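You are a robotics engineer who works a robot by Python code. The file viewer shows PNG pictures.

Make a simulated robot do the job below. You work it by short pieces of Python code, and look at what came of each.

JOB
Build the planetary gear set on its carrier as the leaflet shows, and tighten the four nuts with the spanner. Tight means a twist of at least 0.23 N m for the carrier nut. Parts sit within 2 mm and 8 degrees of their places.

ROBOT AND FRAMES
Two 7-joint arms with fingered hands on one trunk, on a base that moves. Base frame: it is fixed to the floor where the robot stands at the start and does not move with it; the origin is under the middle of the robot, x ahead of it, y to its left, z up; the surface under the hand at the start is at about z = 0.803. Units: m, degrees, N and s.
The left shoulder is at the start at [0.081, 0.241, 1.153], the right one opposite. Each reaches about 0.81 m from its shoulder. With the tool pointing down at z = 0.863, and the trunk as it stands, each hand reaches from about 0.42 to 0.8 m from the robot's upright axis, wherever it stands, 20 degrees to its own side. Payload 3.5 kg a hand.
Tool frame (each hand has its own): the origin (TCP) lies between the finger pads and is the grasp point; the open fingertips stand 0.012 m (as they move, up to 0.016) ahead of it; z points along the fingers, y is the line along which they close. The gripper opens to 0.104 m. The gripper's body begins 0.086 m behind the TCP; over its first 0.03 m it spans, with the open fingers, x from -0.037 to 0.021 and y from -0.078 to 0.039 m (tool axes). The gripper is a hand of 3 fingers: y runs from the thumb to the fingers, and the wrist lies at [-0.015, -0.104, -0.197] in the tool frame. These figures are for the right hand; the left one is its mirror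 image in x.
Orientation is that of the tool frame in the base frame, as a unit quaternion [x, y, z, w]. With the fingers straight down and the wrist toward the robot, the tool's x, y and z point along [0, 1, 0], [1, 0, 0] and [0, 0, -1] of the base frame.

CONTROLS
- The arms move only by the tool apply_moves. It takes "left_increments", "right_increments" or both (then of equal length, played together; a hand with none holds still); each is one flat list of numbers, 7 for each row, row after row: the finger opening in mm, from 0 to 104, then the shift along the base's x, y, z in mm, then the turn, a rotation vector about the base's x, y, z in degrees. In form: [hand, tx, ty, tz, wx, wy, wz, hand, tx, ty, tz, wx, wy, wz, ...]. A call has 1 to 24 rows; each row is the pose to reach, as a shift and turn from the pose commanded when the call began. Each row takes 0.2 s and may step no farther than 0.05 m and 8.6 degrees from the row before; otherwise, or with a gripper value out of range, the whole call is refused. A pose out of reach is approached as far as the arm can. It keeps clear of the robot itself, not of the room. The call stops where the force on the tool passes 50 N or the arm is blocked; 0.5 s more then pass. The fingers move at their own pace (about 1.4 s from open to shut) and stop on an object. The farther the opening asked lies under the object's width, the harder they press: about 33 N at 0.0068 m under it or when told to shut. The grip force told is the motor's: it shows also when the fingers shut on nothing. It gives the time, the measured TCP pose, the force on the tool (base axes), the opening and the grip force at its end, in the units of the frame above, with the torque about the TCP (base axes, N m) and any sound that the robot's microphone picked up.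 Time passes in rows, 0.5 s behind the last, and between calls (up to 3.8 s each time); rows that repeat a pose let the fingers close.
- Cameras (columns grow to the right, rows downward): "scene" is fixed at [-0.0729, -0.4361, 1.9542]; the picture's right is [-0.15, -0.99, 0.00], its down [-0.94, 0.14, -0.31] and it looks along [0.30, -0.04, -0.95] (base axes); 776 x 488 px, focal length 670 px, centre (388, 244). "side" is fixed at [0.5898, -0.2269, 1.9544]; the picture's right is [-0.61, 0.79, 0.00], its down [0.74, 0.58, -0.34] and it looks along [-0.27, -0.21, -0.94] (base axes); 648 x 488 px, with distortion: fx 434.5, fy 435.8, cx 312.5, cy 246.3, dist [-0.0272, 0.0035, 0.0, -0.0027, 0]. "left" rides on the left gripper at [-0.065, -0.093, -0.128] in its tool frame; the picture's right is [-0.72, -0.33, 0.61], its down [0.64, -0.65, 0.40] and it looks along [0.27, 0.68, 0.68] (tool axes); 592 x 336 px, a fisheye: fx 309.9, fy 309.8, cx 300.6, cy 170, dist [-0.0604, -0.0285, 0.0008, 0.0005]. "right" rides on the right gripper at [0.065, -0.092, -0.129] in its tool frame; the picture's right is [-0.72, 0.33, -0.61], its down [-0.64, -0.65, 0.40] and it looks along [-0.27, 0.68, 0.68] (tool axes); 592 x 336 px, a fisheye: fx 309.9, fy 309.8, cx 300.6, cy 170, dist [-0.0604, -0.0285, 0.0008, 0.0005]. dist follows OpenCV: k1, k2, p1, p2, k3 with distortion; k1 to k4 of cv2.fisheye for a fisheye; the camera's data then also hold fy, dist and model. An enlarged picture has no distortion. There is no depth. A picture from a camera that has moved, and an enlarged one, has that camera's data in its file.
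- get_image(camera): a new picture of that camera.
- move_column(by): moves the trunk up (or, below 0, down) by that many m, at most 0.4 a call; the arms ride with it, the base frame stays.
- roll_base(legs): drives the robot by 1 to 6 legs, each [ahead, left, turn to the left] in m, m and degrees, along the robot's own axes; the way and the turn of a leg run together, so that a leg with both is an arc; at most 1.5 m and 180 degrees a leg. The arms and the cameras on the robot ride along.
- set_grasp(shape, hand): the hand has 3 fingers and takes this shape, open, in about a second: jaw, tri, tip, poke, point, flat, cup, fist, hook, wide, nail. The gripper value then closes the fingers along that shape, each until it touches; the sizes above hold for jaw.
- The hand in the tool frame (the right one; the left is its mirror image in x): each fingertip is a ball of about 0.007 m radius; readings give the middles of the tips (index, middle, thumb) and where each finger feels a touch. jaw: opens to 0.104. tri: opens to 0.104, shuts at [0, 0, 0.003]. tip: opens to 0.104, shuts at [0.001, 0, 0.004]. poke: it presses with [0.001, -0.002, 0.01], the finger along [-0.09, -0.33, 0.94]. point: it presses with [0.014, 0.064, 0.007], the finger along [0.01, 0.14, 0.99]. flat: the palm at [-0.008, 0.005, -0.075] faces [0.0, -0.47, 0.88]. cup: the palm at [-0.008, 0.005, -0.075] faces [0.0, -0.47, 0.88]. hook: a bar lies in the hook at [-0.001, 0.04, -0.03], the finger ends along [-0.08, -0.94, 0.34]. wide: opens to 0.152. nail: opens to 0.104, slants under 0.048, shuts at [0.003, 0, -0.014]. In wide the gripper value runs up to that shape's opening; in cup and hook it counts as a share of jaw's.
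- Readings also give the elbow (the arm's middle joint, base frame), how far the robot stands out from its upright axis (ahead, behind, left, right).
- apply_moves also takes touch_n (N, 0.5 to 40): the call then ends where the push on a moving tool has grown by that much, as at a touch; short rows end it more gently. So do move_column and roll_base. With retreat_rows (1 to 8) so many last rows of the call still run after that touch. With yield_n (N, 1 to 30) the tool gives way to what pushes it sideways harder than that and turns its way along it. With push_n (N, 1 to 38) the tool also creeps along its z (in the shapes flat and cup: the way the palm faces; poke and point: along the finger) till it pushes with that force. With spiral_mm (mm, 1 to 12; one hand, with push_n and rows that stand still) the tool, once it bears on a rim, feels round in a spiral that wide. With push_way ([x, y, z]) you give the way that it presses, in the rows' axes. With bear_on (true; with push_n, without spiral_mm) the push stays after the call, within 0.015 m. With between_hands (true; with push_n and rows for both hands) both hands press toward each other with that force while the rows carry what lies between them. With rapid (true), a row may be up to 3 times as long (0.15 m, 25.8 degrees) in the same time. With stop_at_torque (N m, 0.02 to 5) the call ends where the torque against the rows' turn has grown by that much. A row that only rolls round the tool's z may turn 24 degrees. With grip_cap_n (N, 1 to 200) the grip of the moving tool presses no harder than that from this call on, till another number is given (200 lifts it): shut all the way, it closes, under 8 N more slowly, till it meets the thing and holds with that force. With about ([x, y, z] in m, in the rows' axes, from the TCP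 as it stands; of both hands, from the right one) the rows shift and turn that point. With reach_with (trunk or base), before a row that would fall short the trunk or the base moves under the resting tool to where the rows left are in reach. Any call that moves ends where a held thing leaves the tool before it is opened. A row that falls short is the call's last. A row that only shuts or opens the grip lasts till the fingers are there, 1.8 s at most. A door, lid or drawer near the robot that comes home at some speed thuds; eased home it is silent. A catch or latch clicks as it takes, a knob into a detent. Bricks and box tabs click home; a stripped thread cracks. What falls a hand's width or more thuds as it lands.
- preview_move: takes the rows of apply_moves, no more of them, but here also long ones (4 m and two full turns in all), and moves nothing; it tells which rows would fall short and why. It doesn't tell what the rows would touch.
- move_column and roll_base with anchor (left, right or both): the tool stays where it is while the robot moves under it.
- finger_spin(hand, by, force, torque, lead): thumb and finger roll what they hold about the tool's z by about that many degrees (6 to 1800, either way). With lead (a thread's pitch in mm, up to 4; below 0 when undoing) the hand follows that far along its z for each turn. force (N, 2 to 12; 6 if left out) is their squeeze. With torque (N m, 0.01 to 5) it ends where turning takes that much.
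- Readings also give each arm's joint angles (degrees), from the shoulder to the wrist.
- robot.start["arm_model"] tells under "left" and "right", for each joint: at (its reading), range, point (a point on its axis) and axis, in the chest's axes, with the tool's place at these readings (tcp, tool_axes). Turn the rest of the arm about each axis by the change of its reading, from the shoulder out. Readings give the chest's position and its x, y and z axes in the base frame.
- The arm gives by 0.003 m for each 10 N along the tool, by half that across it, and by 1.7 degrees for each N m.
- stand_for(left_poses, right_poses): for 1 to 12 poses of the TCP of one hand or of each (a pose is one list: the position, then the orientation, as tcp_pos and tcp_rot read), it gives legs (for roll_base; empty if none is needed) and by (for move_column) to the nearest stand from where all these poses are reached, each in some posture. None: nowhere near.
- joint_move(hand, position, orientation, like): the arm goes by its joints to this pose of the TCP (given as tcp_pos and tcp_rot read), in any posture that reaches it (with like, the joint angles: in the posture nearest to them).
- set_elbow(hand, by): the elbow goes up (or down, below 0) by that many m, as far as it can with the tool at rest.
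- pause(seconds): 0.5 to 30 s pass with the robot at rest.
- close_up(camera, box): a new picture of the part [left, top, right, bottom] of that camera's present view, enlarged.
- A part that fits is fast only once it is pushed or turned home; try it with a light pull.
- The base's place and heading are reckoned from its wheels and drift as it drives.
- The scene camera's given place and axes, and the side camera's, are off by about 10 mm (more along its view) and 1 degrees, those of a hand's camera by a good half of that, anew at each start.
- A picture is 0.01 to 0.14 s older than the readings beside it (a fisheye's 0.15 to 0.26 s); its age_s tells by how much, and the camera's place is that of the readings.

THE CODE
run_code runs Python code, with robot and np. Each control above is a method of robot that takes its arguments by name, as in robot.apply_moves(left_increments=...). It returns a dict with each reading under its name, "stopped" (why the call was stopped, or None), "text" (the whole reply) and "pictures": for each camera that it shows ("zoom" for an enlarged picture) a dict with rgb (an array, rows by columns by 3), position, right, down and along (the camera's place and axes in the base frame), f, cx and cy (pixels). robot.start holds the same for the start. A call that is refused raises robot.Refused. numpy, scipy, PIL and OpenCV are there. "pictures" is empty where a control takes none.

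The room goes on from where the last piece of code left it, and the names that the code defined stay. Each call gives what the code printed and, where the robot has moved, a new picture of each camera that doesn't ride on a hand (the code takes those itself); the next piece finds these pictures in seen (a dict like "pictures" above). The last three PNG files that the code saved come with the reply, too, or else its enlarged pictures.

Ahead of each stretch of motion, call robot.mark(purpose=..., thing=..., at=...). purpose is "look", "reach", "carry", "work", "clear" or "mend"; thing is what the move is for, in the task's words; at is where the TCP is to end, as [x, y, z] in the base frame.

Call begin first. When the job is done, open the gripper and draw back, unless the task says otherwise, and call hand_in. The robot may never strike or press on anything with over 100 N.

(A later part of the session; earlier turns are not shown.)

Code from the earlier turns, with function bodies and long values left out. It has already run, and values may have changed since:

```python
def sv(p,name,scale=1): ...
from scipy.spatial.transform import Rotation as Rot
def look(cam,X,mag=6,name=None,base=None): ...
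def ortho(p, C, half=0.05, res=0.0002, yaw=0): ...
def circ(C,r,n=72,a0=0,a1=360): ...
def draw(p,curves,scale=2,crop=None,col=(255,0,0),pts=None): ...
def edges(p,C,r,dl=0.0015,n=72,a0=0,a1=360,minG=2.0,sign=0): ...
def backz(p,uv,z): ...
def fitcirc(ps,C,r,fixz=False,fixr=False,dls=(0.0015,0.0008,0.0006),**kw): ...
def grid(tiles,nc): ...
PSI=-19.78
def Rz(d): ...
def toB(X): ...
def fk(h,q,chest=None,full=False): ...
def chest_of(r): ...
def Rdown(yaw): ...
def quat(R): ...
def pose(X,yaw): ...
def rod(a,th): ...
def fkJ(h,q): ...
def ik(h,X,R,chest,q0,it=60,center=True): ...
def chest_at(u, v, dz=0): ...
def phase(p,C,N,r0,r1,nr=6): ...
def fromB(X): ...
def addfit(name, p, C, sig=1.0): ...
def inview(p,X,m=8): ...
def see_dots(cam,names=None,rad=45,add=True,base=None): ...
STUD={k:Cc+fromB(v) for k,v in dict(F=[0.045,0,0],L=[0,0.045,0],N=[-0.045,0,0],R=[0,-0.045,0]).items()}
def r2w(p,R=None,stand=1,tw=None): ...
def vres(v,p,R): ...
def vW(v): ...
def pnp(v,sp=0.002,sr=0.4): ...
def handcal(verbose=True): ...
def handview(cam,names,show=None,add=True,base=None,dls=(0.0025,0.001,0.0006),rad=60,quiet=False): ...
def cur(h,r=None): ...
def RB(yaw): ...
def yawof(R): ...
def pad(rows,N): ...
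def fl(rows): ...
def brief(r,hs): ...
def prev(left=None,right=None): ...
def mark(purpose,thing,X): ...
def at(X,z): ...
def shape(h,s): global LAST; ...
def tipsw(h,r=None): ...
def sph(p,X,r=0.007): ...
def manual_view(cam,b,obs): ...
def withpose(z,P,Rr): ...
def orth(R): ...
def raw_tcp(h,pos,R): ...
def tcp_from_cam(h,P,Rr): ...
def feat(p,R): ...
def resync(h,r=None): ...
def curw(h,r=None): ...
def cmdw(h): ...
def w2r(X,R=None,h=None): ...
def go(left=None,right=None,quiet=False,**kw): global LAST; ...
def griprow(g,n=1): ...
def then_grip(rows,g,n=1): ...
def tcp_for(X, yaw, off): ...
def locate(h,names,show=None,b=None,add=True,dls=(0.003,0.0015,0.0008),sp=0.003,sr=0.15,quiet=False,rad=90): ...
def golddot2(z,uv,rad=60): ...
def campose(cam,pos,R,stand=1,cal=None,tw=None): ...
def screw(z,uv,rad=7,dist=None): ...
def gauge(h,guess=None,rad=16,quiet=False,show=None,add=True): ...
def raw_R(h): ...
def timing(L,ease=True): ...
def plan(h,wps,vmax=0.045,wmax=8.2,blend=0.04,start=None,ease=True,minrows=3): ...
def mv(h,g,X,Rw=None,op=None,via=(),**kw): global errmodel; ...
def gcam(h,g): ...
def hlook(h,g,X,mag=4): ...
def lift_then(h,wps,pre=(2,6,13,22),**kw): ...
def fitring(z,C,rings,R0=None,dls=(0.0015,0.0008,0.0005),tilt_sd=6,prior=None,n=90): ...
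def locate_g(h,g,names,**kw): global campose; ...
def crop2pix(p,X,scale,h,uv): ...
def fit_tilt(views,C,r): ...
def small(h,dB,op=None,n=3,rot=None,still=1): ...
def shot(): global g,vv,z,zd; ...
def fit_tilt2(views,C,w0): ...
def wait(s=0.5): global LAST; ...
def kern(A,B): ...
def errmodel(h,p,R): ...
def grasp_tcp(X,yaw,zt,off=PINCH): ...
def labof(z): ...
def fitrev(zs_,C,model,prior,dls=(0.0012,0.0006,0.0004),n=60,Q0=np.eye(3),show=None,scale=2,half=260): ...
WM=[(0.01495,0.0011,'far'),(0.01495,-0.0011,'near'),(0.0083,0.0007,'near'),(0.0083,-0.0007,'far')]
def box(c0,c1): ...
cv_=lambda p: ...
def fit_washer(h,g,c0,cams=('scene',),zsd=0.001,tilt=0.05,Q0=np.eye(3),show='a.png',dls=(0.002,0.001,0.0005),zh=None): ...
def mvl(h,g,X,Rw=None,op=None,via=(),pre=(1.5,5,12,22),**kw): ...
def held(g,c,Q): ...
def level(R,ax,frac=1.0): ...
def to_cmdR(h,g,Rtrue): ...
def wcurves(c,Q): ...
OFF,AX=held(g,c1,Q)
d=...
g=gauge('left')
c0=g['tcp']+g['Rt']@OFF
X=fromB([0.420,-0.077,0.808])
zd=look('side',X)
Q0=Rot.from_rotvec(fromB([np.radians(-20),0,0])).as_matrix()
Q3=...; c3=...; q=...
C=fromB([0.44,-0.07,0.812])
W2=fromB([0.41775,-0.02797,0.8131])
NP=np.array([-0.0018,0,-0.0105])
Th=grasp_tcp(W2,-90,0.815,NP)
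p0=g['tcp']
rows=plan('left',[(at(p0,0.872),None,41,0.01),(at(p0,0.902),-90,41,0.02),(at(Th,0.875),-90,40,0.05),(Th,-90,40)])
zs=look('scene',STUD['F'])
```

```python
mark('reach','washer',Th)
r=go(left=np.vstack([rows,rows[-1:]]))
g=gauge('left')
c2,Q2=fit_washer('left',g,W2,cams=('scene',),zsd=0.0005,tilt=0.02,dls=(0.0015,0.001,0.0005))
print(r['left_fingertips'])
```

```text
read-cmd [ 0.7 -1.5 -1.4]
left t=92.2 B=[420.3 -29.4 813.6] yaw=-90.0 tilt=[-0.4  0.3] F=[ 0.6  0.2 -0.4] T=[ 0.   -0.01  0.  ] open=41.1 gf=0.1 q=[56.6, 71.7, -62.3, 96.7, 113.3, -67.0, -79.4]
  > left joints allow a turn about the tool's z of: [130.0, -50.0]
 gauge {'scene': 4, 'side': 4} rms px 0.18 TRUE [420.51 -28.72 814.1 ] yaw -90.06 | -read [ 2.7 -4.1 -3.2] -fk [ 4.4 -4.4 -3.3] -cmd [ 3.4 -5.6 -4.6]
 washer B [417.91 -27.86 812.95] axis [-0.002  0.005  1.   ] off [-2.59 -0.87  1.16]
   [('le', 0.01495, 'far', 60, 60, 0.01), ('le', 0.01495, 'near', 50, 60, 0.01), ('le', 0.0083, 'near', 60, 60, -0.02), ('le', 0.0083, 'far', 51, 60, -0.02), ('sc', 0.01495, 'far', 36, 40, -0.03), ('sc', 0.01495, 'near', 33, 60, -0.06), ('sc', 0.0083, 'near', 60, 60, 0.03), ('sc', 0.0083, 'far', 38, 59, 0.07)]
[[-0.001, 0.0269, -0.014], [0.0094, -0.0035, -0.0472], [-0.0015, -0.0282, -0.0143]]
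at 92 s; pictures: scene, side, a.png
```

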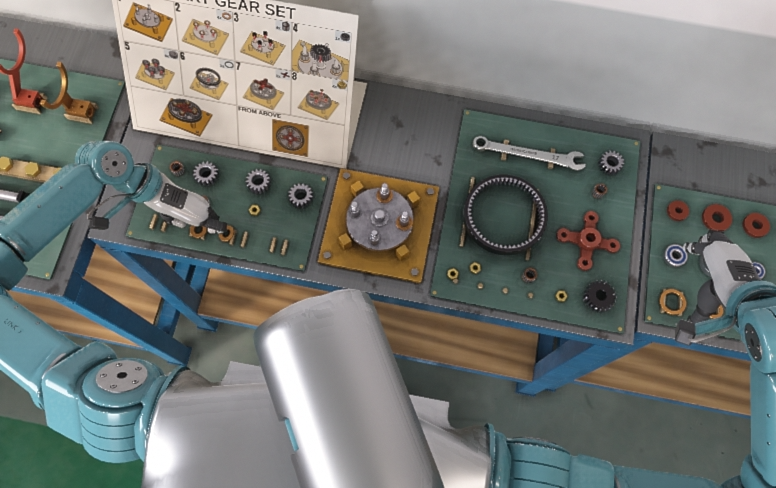

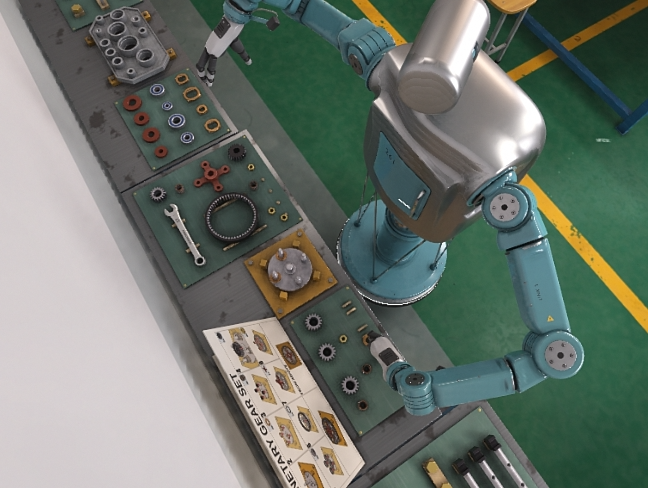

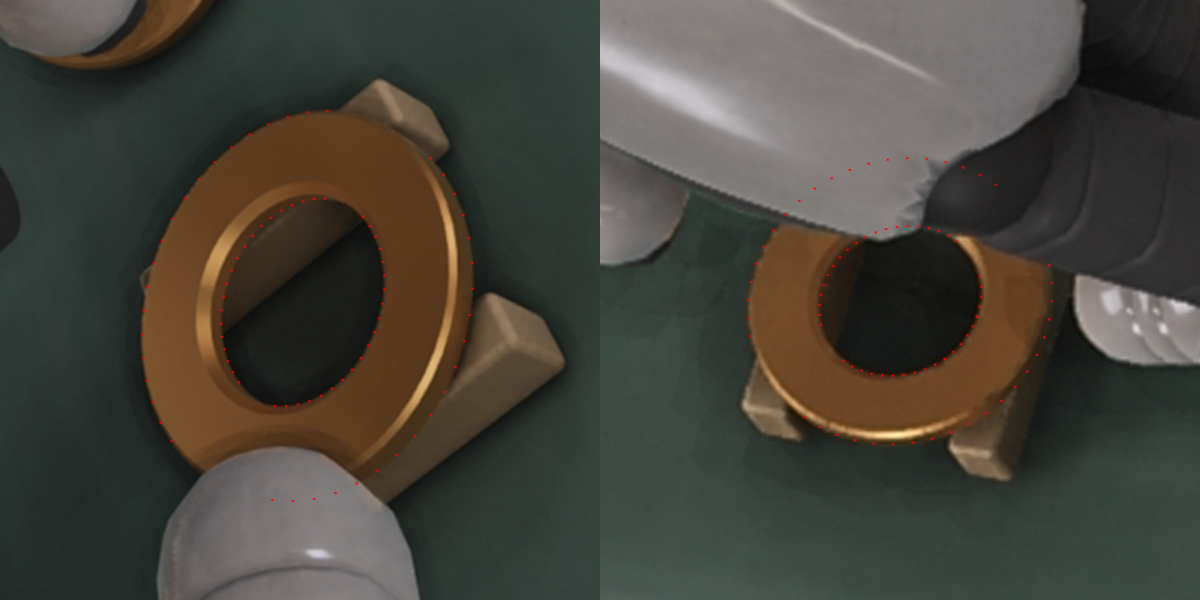

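```python
W2=c2.copy(); Tg=grasp_tcp(W2,-90,0.802,NP); print(toB(Tg)*1e3)
mark('reach','washer',Tg)
r=go(left=small('left',[-0.8,0.1,-12.7],n=4,still=1))
g=gauge('left'); print(np.round(g['Rt'].T@(W2-g['tcp'])*1e3,2))
```

```text
[419.7131 -27.857  802.    ]
  read-cmd [-0.6  1.3  0.5]
left t=93.5 B=[418.3 -26.5 802.9] yaw=-90.0 tilt=[-0.4  0.3] F=[-0.8 -0.1  0. ] T=[-0.    0.01 -0.03] open=41.1 gf=0.0 q=[55.2, 71.2, -62.5, 95.6, 113.2, -66.0, -80.9]
  > left joints allow a turn about the tool's z of: [130.0, -50.0]
 gauge {'scene': 4, 'side': 4} rms px 0.14 TRUE [418.86 -26.61 801.97] yaw -90.04 | -read [ 3.2 -4.9 -4.5] -fk [ 4.1 -3.8 -3.5] -cmd [ 2.6 -3.6 -4. ]
[ -0.98   1.3  -10.97]
at 94 s; pictures: scene, side, 552_zoom.png, 553_zoom.png
```

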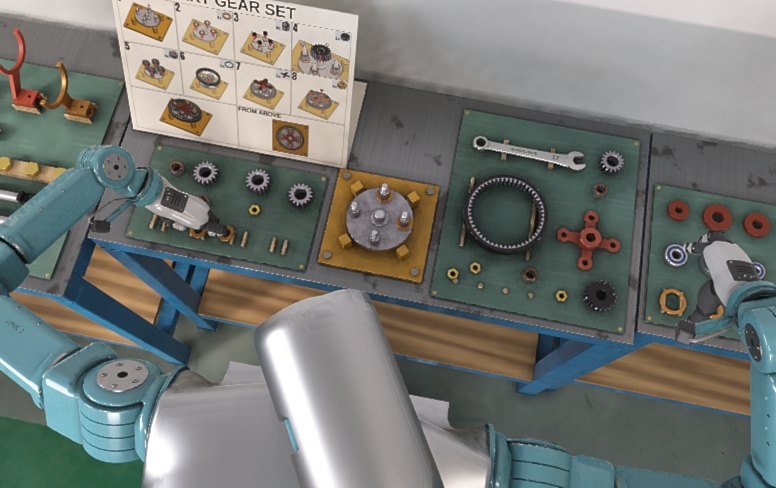

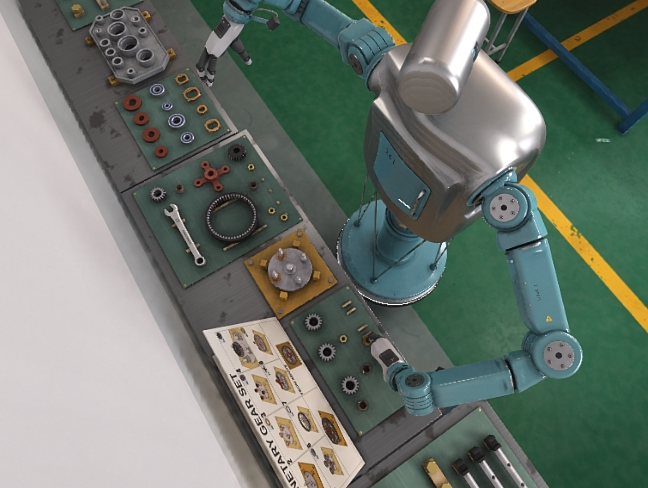

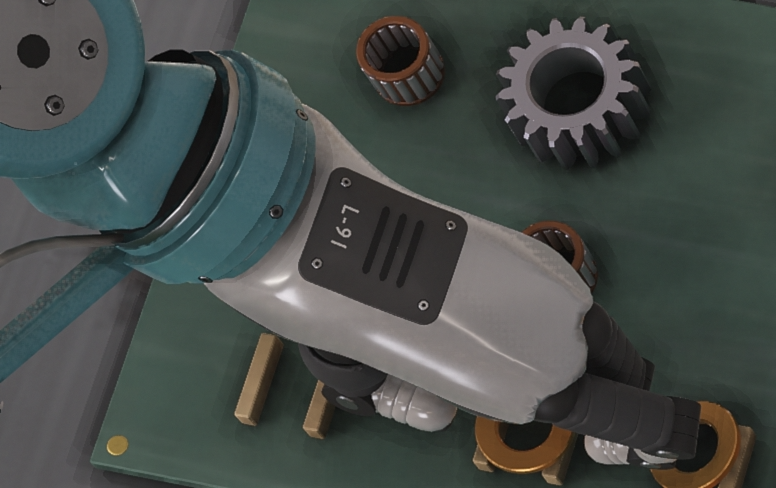

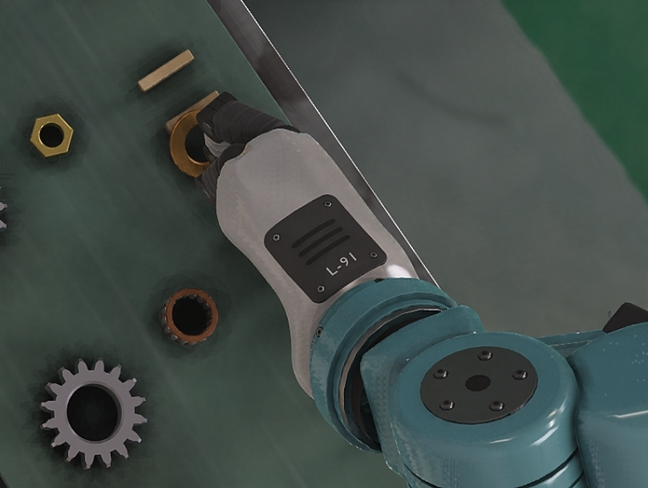

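```python
d=fromB([0.7,-1.3,0])
r=go(left=np.array([[38,*d,0,0,0],[0,*d,0,0,0],[0,*d,0,0,0]]),grip_cap_n=3)
g=gauge('left'); print(np.round(g['Rt'].T@(W2-g['tcp'])*1e3,2)); print(r['left_fingertips'])
c1,Q=fit_washer('left',g,W2,zsd=0.001,tilt=0.05,dls=(0.0015,0.001,0.0005))
```

```text
read-cmd [-1.1  1.3  1.7]
left t=95.2 B=[418.5 -27.8 804. ] yaw=-89.9 tilt=[-0.4  0.3] F=[0.2 0.3 1.7] T=[0.03 0.   0.  ] open=24.1 gf=2.8 q=[55.3, 71.1, -62.5, 95.7, 113.1, -66.0, -80.7]
  > left_touch: [[-0.0012, 0.0136, -0.0095], -, [-0.0014, -0.0163, -0.0099]]
  > left joints allow a turn about the tool's z of: [130.0, -50.0]
 gauge {'scene': 4, 'side': 4} rms px 0.17 TRUE [419.11 -27.53 802.49] yaw -90.01 | -read [ 3.3 -4.5 -5.2] -fk [ 4.  -3.6 -3.6] -cmd [ 2.1 -3.2 -3.5]
[ -1.23   0.38 -10.45]
[[-0.0017, 0.0184, -0.0136], [0.0091, -0.0045, -0.0519], [-0.0016, -0.0207, -0.0151]]
 washer B [418.6  -27.08 812.6 ] axis [-0.01   0.001  1.   ] off [ -0.54  -0.4  -10.11]
   [('le', 0.01495, 'far', 52, 60, 0.03), ('le', 0.01495, 'near', 45, 60, -0.0), ('le', 0.0083, 'near', 51, 60, -0.04), ('le', 0.0083, 'far', 52, 60, -0.03), ('sc', 0.01495, 'far', 20, 30, 0.04), ('sc', 0.01495, 'near', 35, 56, -0.02), ('sc', 0.0083, 'near', 55, 56, 0.08), ('sc', 0.0083, 'far', 20, 28, -0.0)]
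at 95 s; pictures: scene, side, a.png
```

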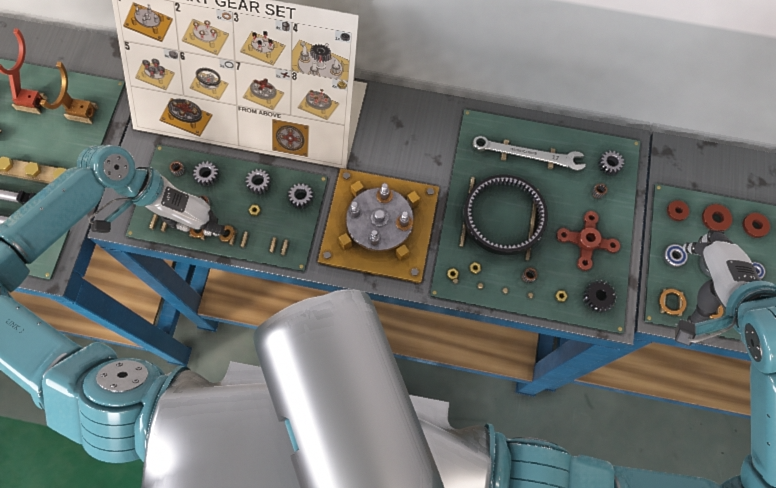

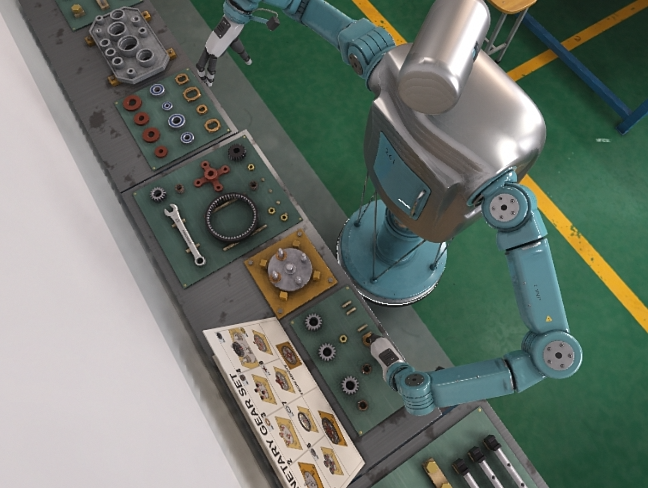

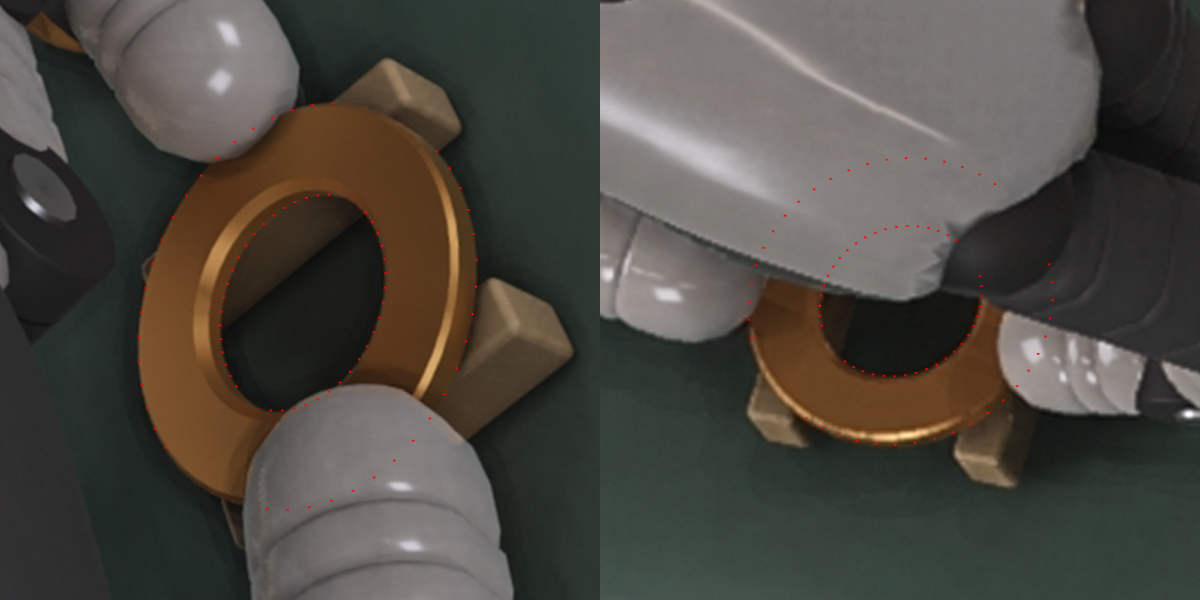

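```python
mark('carry','washer',g['tcp']+[0,0,0.008])
d=[(0.8,0,0),(1.2,0,0),(1.2,0,0.7),(1.2,0,1.5),(1.2,0,2.3),(1.2,0,3.2),(1.2,0,4.2),(1.2,0,5.5),(1.2,0,7.5)]
r=go(left=np.array([[0,*fromB(x),0,0,0] for x in d]))
g=gauge('left'); c0=g['tcp']+g['Rt']@np.array([-0.001,0,-0.0101])
c1,Q=fit_washer('left',g,c0,zsd=0.001,tilt=0.1,dls=(0.002,0.001,0.0005))
```

```text
read-cmd [-0.9  1.  -1. ]
left t=97.4 B=[420.1 -28.  808.8] yaw=-90.0 tilt=[-0.4  0.2] F=[ 0.4 -0.6 -0.8] T=[-0.02 -0.01 -0.03] open=23.2 gf=3.1 q=[56.0, 71.2, -62.0, 96.1, 113.0, -66.8, -79.8]
  > left_touch: [[0.0002, 0.0128, -0.0091], -, [-0.0006, -0.0161, -0.0095]]
  > left joints allow a turn about the tool's z of: [130.0, -50.0]
 gauge {'scene': 4, 'side': 4} rms px 0.19 TRUE [421.16 -28.76 809.21] yaw -90.05 | -read [ 3.8 -5.4 -3.3] -fk [ 3.7 -4.4 -4.1] -cmd [ 3.  -4.4 -4.3]
 washer B [420.62 -28.43 818.8 ] axis [-0.137  0.002  0.991] off [-0.55 -0.29 -9.59]
   [('le', 0.01495, 'far', 51, 60, 0.04), ('le', 0.01495, 'near', 47, 60, -0.02), ('le', 0.0083, 'near', 43, 58, -0.04), ('le', 0.0083, 'far', 60, 60, -0.04), ('sc', 0.01495, 'far', 30, 36, 0.06), ('sc', 0.01495, 'near', 35, 55, -0.04), ('sc', 0.0083, 'near', 51, 58, 0.08), ('sc', 0.0083, 'far', 25, 32, -0.02)]
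at 97 s; pictures: scene, side, a.png
```

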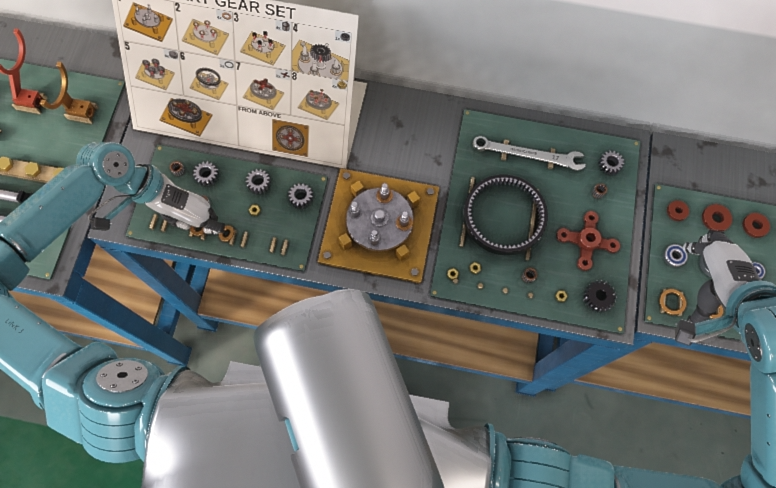

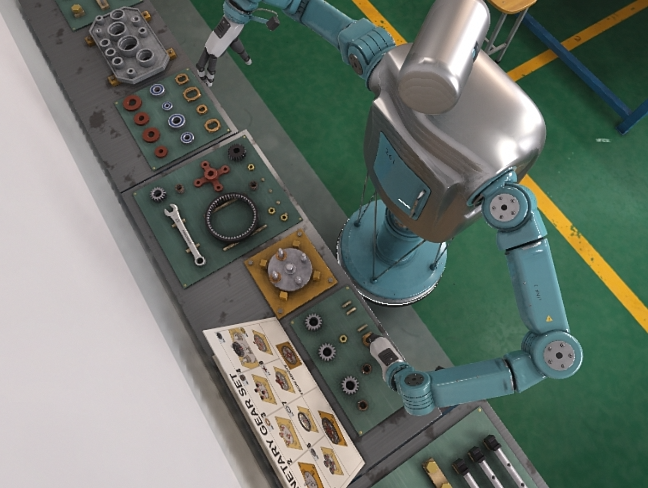

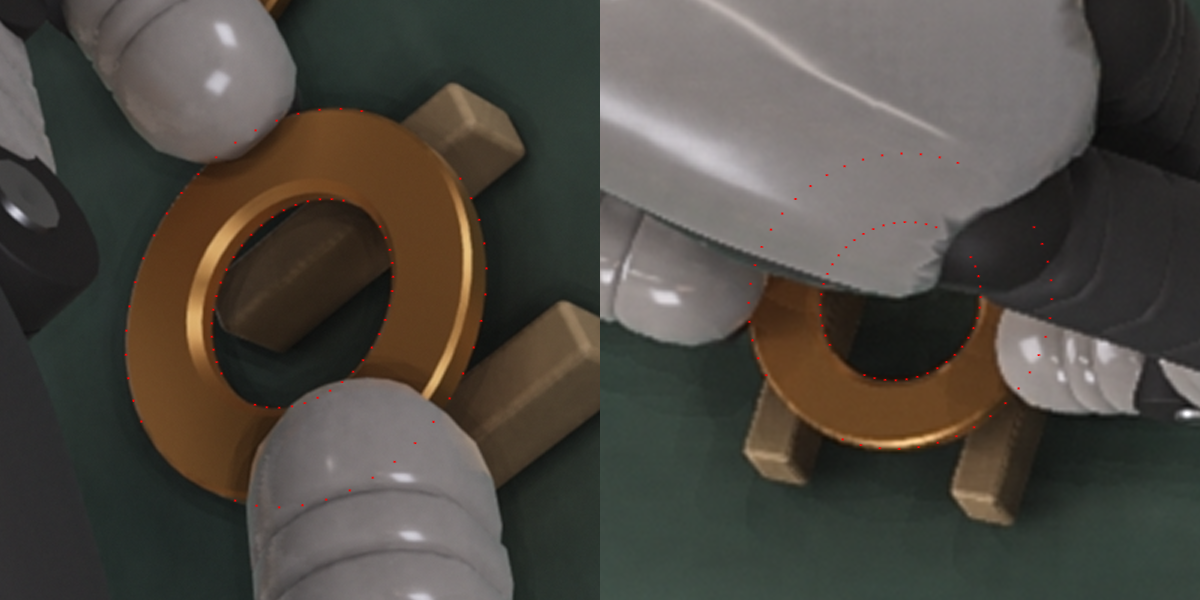

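```python
OFF,AX=held(g,c1,Q); Rl=level(g['Rt'],AX,1.15); Rc_=to_cmdR('left',g,Rl)
S=STUD['N']; OFFg=OFF+[0.001,0,-0.0003]
T1=tcp_for(at(S,0.8855),Rl,OFFg)
rows=plan('left',[(at(g['tcp'],0.872),None,0,0.04),(at(T1,0.890),Rc_,0,0.012),(T1,Rc_,0)],vmax=0.036)
print(len(rows)); mark('carry','washer',T1)
r=go(left=np.vstack([rows,rows[-1:]]))
g=gauge('left'); c0=g['tcp']+g['Rt']@OFFg
c1,Q=fit_washer('left',g,c0,zsd=0.0015,tilt=0.15,dls=(0.002,0.0015,0.001,0.0005,0.0004))
```

```text
14
  read-cmd [-0.3  0.9  0.1]
left t=100.6 B=[ 450.4 -346.8  875.9] yaw=-90.3 tilt=[-0.2  9. ] F=[ 0.5 -0.1 -0.9] T=[0.   0.   0.03] open=23.1 gf=3.5 q=[75.2, 26.6, -71.4, 94.2, 93.7, -69.1, -28.7]
  > left_touch: [[-0.0001, 0.0133, -0.0089], -, [-0.001, -0.0168, -0.0083]]
  > left joints allow a turn about the tool's z of: [130.0, -210.0]
 gauge {'scene': 4, 'side': 4} rms px 0.12 TRUE [ 450.97 -345.6   876.27] yaw -90.18 | -read [ 2.2 -3.5 -3.3] -fk [ 1.9 -3.2 -3.6] -cmd [ 1.9 -2.6 -3.3]
 washer B [ 452.17 -345.38  885.63] axis [0.006 0.008 1.   ] off [-0.28 -0.21 -9.44]
   [('le', 0.01495, 'far', 50, 60, 0.0), ('le', 0.01495, 'near', 53, 60, 0.02), ('le', 0.0083, 'near', 51, 60, 0.01), ('le', 0.0083, 'far', 60, 60, 0.02), ('sc', 0.01495, 'far', 44, 57, -0.09), ('sc', 0.01495, 'near', 50, 60, -0.02), ('sc', 0.0083, 'near', 59, 60, -0.01), ('sc', 0.0083, 'far', 59, 60, 0.02)]
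at 101 s; pictures: scene, side, a.png
```

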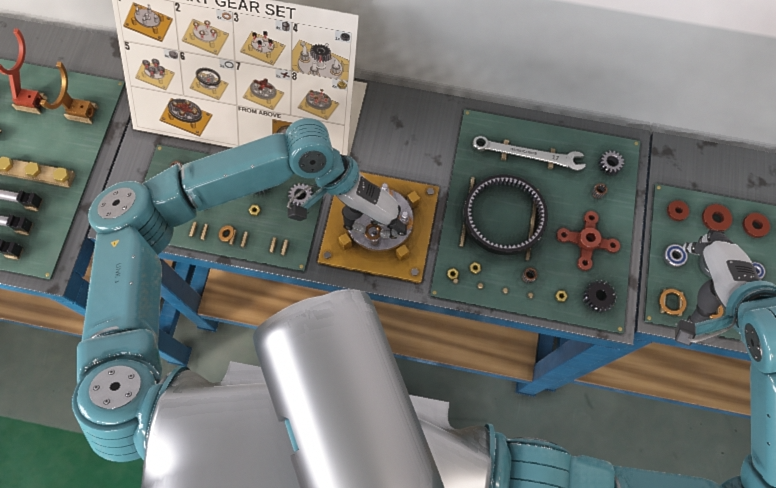

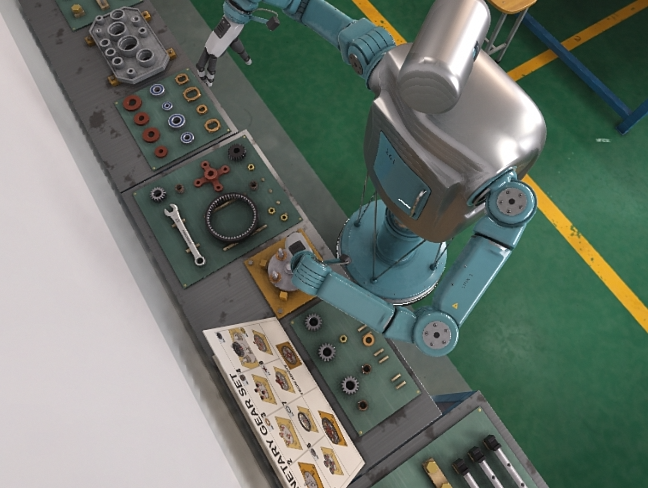

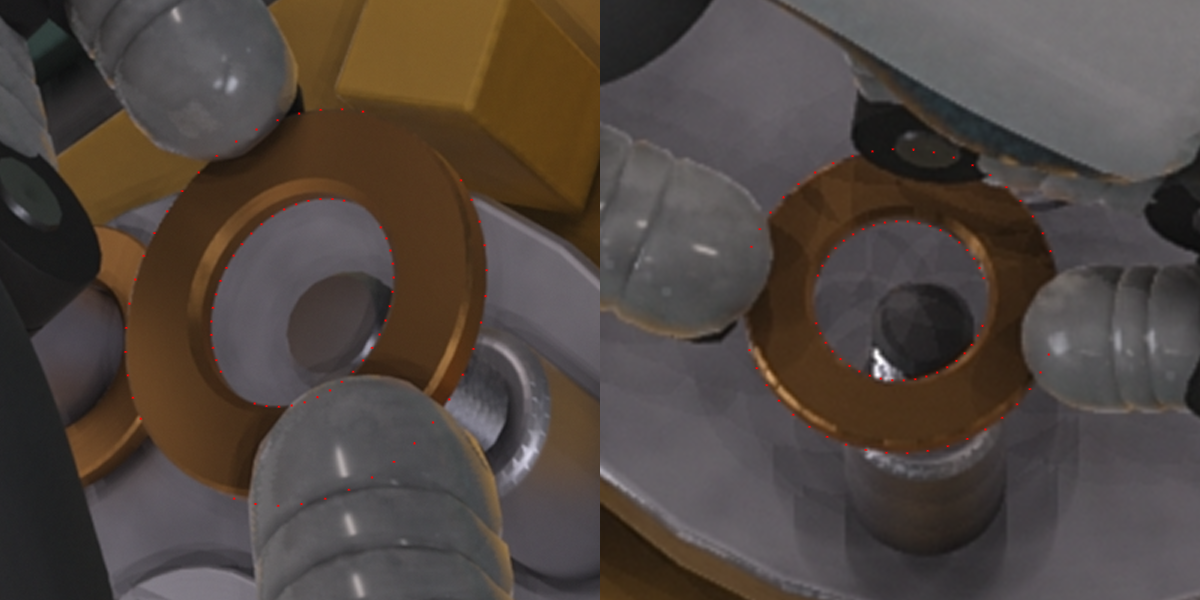

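```python
OFF,AX=held(g,c1,Q)
d=[(0.3,-1.3,-2),(0.4,-1.9,-7),(0.4,-1.9,-14),(0.4,-1.9,-20),(0.4,-1.9,-23.5),(0.4,-1.9,-24.6),(0.4,-1.9,-24.6)]
mark('carry','washer',g['tcp']+fromB(d[-1])/1000)
r=go(left=np.array([[0,*fromB(x),0,0,0] for x in d]))
g=gauge('left'); c0=g['tcp']+g['Rt']@OFF; print(toB(c0)*1e3)
c1,Q=fit_washer('left',g,c0,zsd=0.001,tilt=0.1,dls=(0.001,0.0005,0.0004))
```

```text
read-cmd [-0.7  1.6 -0.8]
left t=102.1 B=[ 450.5 -347.5  850.4] yaw=-90.3 tilt=[-0.1  8.9] F=[-0.1  0.2 -0.8] T=[-0.    0.01 -0.01] open=23.1 gf=3.7 q=[72.8, 25.8, -72.4, 92.3, 92.1, -67.3, -30.8]
  > left_touch: [[-0.0001, 0.0132, -0.0084], -, [-0.0014, -0.0154, -0.0086]]
  > left joints allow a turn about the tool's z of: [130.0, -210.0]
 gauge {'scene': 4, 'side': 4} rms px 0.13 TRUE [ 451.68 -348.29  850.81] yaw -90.21 | -read [ 2.9 -5.  -3.3] -fk [ 2.5 -3.2 -4. ] -cmd [ 2.3 -3.4 -4.1]
[ 452.8782 -348.0687  860.1786]
 washer B [ 452.94 -348.18  859.92] axis [0.007 0.022 1.   ] off [-0.18 -0.1  -9.19]
   [('le', 0.01495, 'far', 45, 59, -0.03), ('le', 0.01495, 'near', 52, 60, 0.01), ('le', 0.0083, 'near', 49, 58, -0.02), ('le', 0.0083, 'far', 51, 60, 0.01), ('sc', 0.01495, 'far', 44, 57, -0.11), ('sc', 0.01495, 'near', 56, 60, -0.03), ('sc', 0.0083, 'near', 42, 60, -0.0), ('sc', 0.0083, 'far', 38, 60, -0.07)]
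at 102 s; pictures: scene, side, a.png
```

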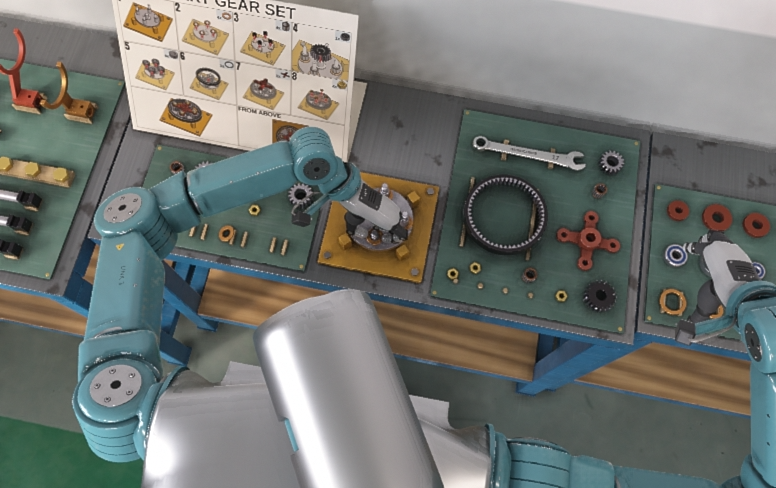

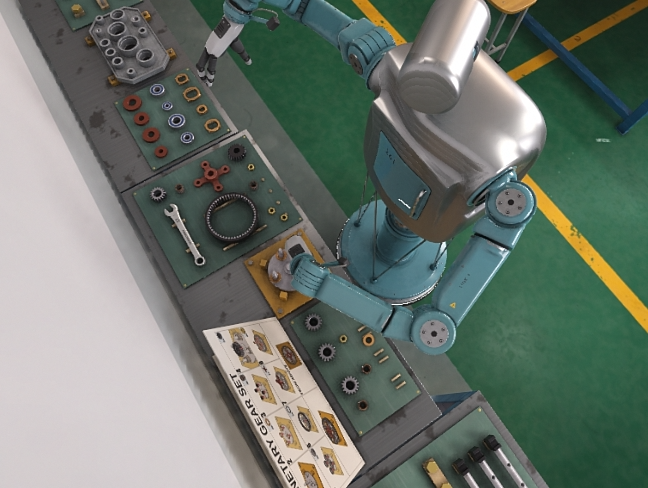

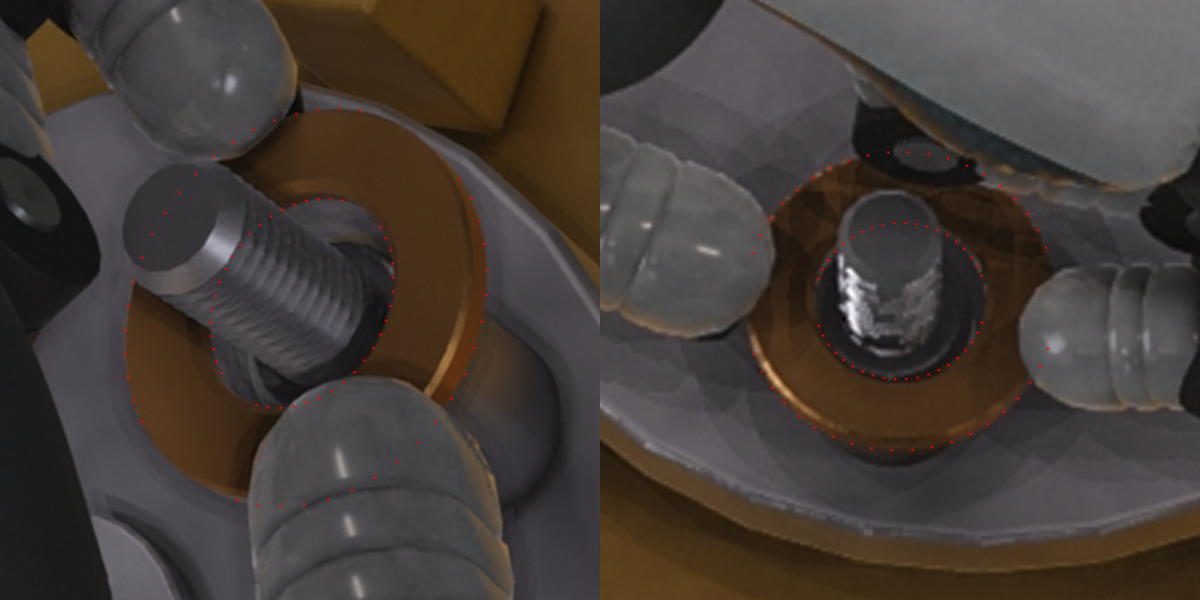

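```python
OFF,AX=held(g,c1,Q)
d=[(-0.2,0.8,-0.4),(-0.2,0.8,-1.2),(-0.2,0.8,-2.2),(-0.2,0.8,-3.4),(-0.2,0.8,-4.7),(-0.2,0.8,-6),(-0.2,0.8,-7.2)]
mark('carry','washer',g['tcp']+fromB(d[-1])/1000)
r=go(left=np.array([[0,*fromB(x),0,0,0] for x in d]))
g=gauge('left'); c0=g['tcp']+g['Rt']@OFF; print(toB(c0)*1e3)
c1,Q=fit_washer('left',g,c0,zsd=0.001,tilt=0.1,dls=(0.001,0.0005,0.0004))
```

```text
read-cmd [-0.1  0.5 -0.3]
left t=103.8 B=[ 451.1 -347.7  843.7] yaw=-90.3 tilt=[-0.2  9. ] F=[-0.4  1.8 -0.6] T=[-0.01  0.02 -0.04] open=23.2 gf=2.7 q=[72.1, 25.7, -72.6, 91.8, 91.7, -66.9, -31.5]
  > left_touch: [[-0.0001, 0.0125, -0.0095], -, [-0.001, -0.0159, -0.0087]]
  > left joints allow a turn about the tool's z of: [130.0, -200.0]
 gauge {'scene': 4, 'side': 4} rms px 0.11 TRUE [ 451.34 -347.9   844.18] yaw -90.23 | -read [ 2.2 -4.3 -3.2] -fk [ 2.1 -3.1 -3.4] -cmd [ 2.1 -3.8 -3.6]
[ 452.6049 -347.7842  853.278 ]
 washer B [ 452.56 -347.76  853.36] axis [-0.002  0.014  1.   ] off [-0.24 -0.12 -9.27]
   [('le', 0.01495, 'far', 48, 60, 0.01), ('le', 0.01495, 'near', 53, 60, -0.02), ('le', 0.0083, 'near', 44, 60, -0.0), ('le', 0.0083, 'far', 41, 60, 0.02), ('sc', 0.01495, 'far', 43, 57, -0.05), ('sc', 0.01495, 'near', 59, 60, -0.04), ('sc', 0.0083, 'near', 25, 60, 0.09), ('sc', 0.0083, 'far', 38, 51, 0.03)]
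at 104 s; pictures: scene, side, a.png
```

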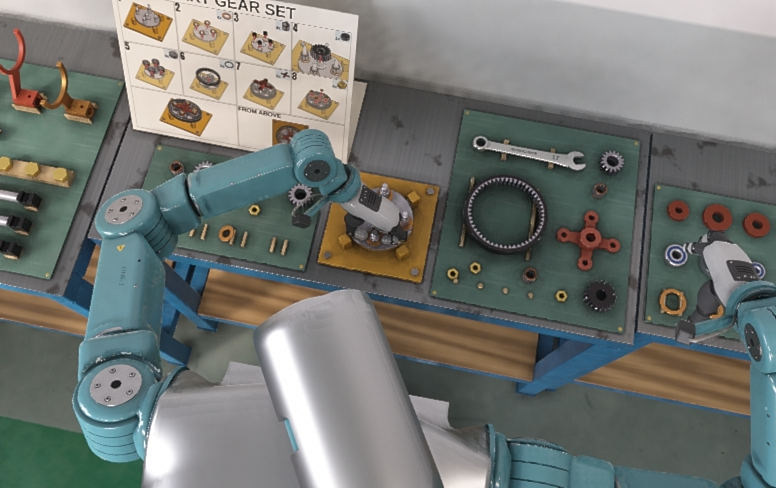

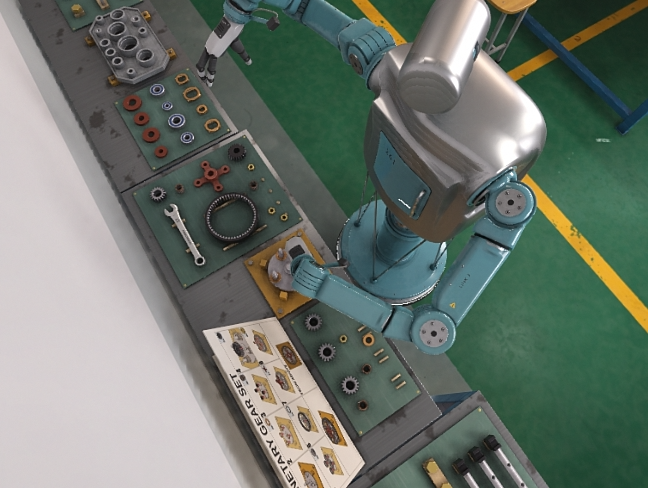

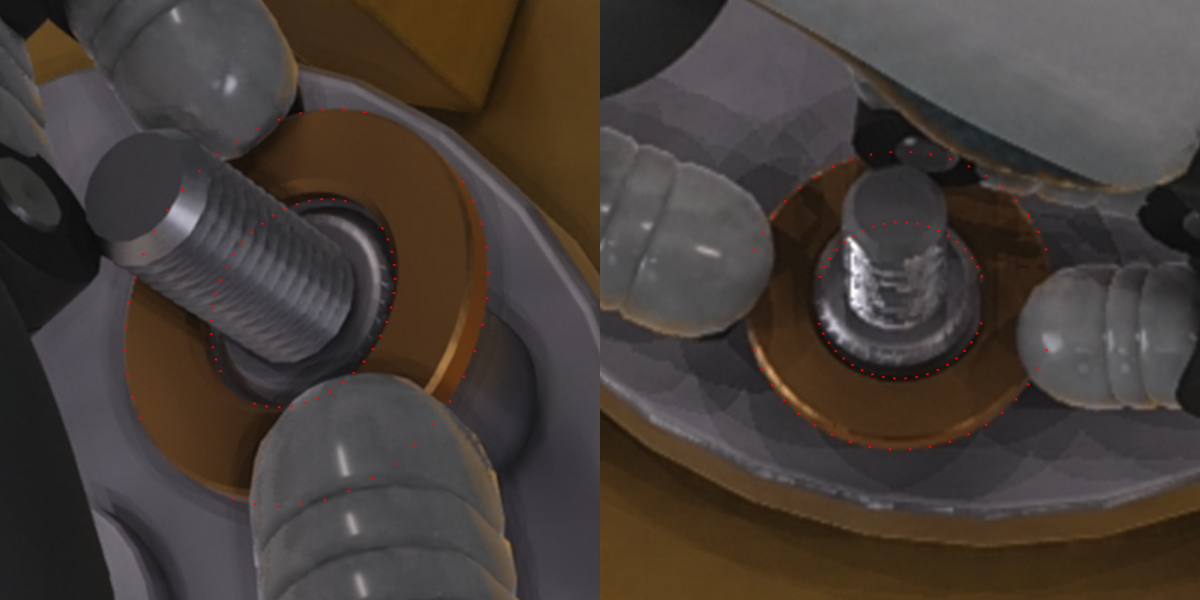

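```python
X=fromB([0.4226,-0.0787,0.8093])
zs=look('scene',X); zd=look('side',X)
c3,Q3,q=fitrev([zs,zd],X,WM,lambda y:np.r_[(y[:3]-X)/0.002,y[3:]/0.1],dls=(0.0012,0.0008,0.0005),Q0=Q3,show='a.png',half=320,scale=2.5)
print(toB(c3)*1e3,toB(Q3[:,2]),q)
Rr=Rot.align_vectors([Q3[:,2]],[[0,0,1.]])[0].as_matrix()
for yw in (0,-15):
    R3=Rr@RB(yw); T3=tcp_for(c3,R3,NP); Th=T3+Q3[:,2]*0.014
    p0=g['tcp']
    rows=plan('left',[(at(p0,0.872),None,41,0.01),(at(p0,0.902),None,41,0.02),(Th+Q3[:,2]*0.05,R3,40,0.04),(Th,R3,40)])
    print(yw,len(rows),toB(T3)*1e3); prev(left=rows)
```

```text
[422.1193 -78.8745 809.7646] [-0.0007  0.3135  0.9496] [('sc', 0.01495, 'far', 59, 60, -0.05), ('sc', 0.01495, 'near', 45, 60, -0.0), ('sc', 0.0083, 'near', 60, 60, 0.01), ('sc', 0.0083, 'far', 30, 60, 0.09), ('si', 0.01495, 'far', 60, 60, -0.06), ('si', 0.01495, 'near', 44, 59, -0.07), ('si', 0.0083, 'near', 56, 60, 0.06), ('si', 0.0083, 'far', 48, 60, 0.08)]
0 16 [422.1273 -80.4566 799.2296]
16 rows: every row is in reach
left fingertips at the last pose, as now bent (base frame): [[0.39, -0.213, 0.828], [0.377, -0.184, 0.863], [0.353, -0.199, 0.83]]
-15 14 [422.5932 -80.5147 799.2492]
14 rows: every row is in reach
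left fingertips at the last pose, as now bent (base frame): [[0.388, -0.217, 0.83], [0.38, -0.184, 0.863], [0.355, -0.194, 0.828]]
at 104 s; pictures: scene, side, a.png
```

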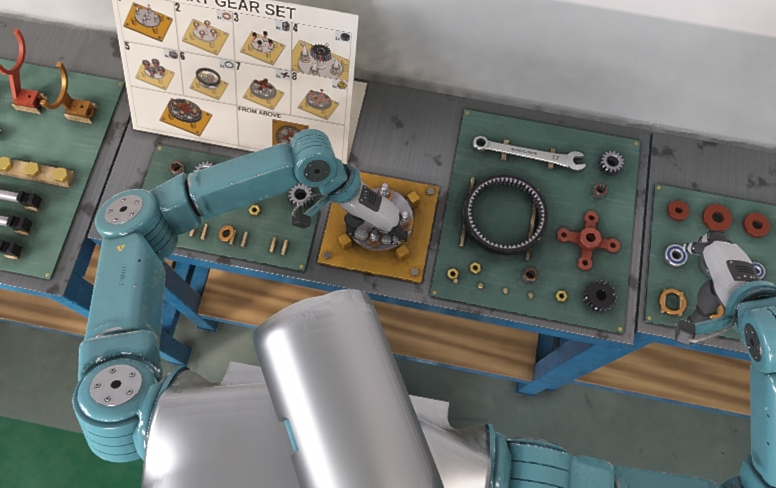

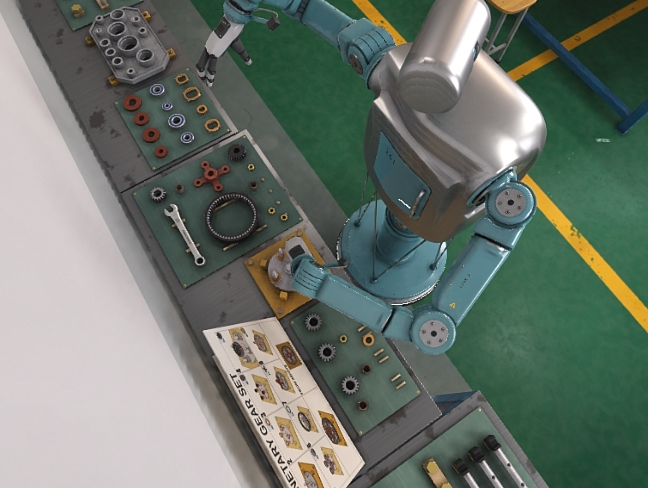

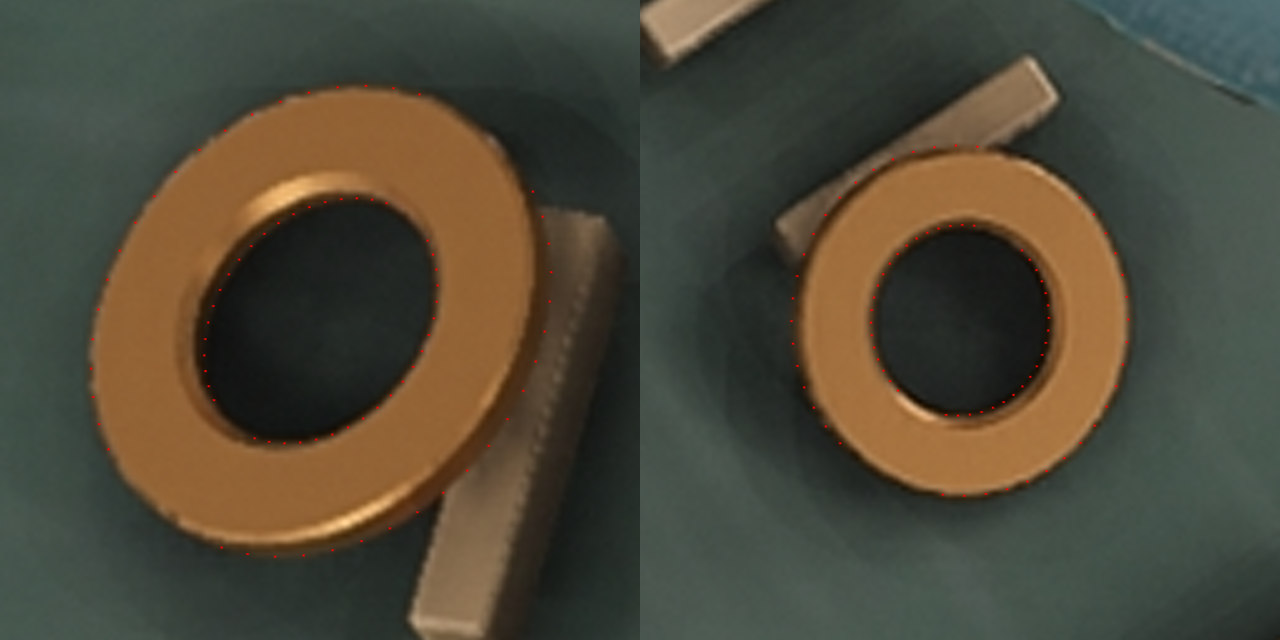

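```python
W3=fromB([0.4223,-0.0786,0.8092]); Q3=Rot.from_rotvec(fromB([np.radians(-20),0,0])).as_matrix(); print(toB(Q3[:,2]))
R3=Q3@RB(0); T3=tcp_for(W3,R3,NP); Th=T3+Q3[:,2]*0.014
mark('clear','washer',at(g['tcp'],0.895))
r=go(left=griprow(41,2),quiet=True)
p0=g['tcp']
rows=plan('left',[(at(p0,0.872),None,41,0.01),(at(p0,0.902),None,41,0.02),(Th+Q3[:,2]*0.05,R3,40,0.04),(Th,R3,40)])
mark('reach','washer',Th)
r=go(left=np.vstack([rows,rows[-1:]]))
g=gauge('left',show='b.png')
c3,Q3f=fit_washer('left',g,W3,cams=('scene','side'),zsd=0.0007,tilt=0.03,Q0=Q3,dls=(0.0015,0.001,0.0005))
zs=look('scene',STUD['N']); sv(draw(zs,[circ(at(STUD[k],0.8352),0.015,36) for k in 'NFR'],1.5),'c.png')
```

```text
[-0.      0.342   0.9397]
  read-cmd [-0.4  0.1 -1.7]
left t=108.7 B=[421.9 -75.6 810.2] yaw=-0.1 tilt=[-20.2  -0.1] F=[ 0.5  0.2 -0.3] T=[0.01 0.01 0.02] open=41.0 gf=0.0 q=[42.9, 83.2, -65.3, 126.6, 37.7, -31.8, 71.0]
  > left joints allow a turn about the tool's z of: [10.0, -120.0]
 gauge {'scene': 3, 'side': 4} rms px 0.35 TRUE [421.58 -76.   810.35] yaw -0.11 | -read [ 0.5 -5.1 -3.1] -fk [ 0.7 -4.6 -4.3] -cmd [ 0.1 -5.  -4.7]
 washer B [422.07 -78.72 809.52] axis [0.001 0.312 0.95 ] off [-2.27  0.49  1.72]
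   [('le', 0.01495, 'far', 26, 60, 0.03), ('le', 0.01495, 'near', 28, 59, -0.02), ('le', 0.0083, 'near', 20, 56, 0.01), ('le', 0.0083, 'far', 28, 60, -0.01), ('sc', 0.01495, 'far', 60, 60, -0.02), ('sc', 0.01495, 'near', 49, 60, -0.02), ('sc', 0.0083, 'near', 60, 60, -0.02), ('sc', 0.0083, 'far', 30, 60, 0.08), ('si', 0.01495, 'far', 22, 30, -0.06), ('si', 0.01495, 'near', 28, 60, -0.02), ('si', 0.0083, 'near', 59, 60, 0.06), ('si', 0.0083, 'far', 36, 54, -0.0)]
at 109 s; pictures: scene, side, b.png, a.png, c.png
```

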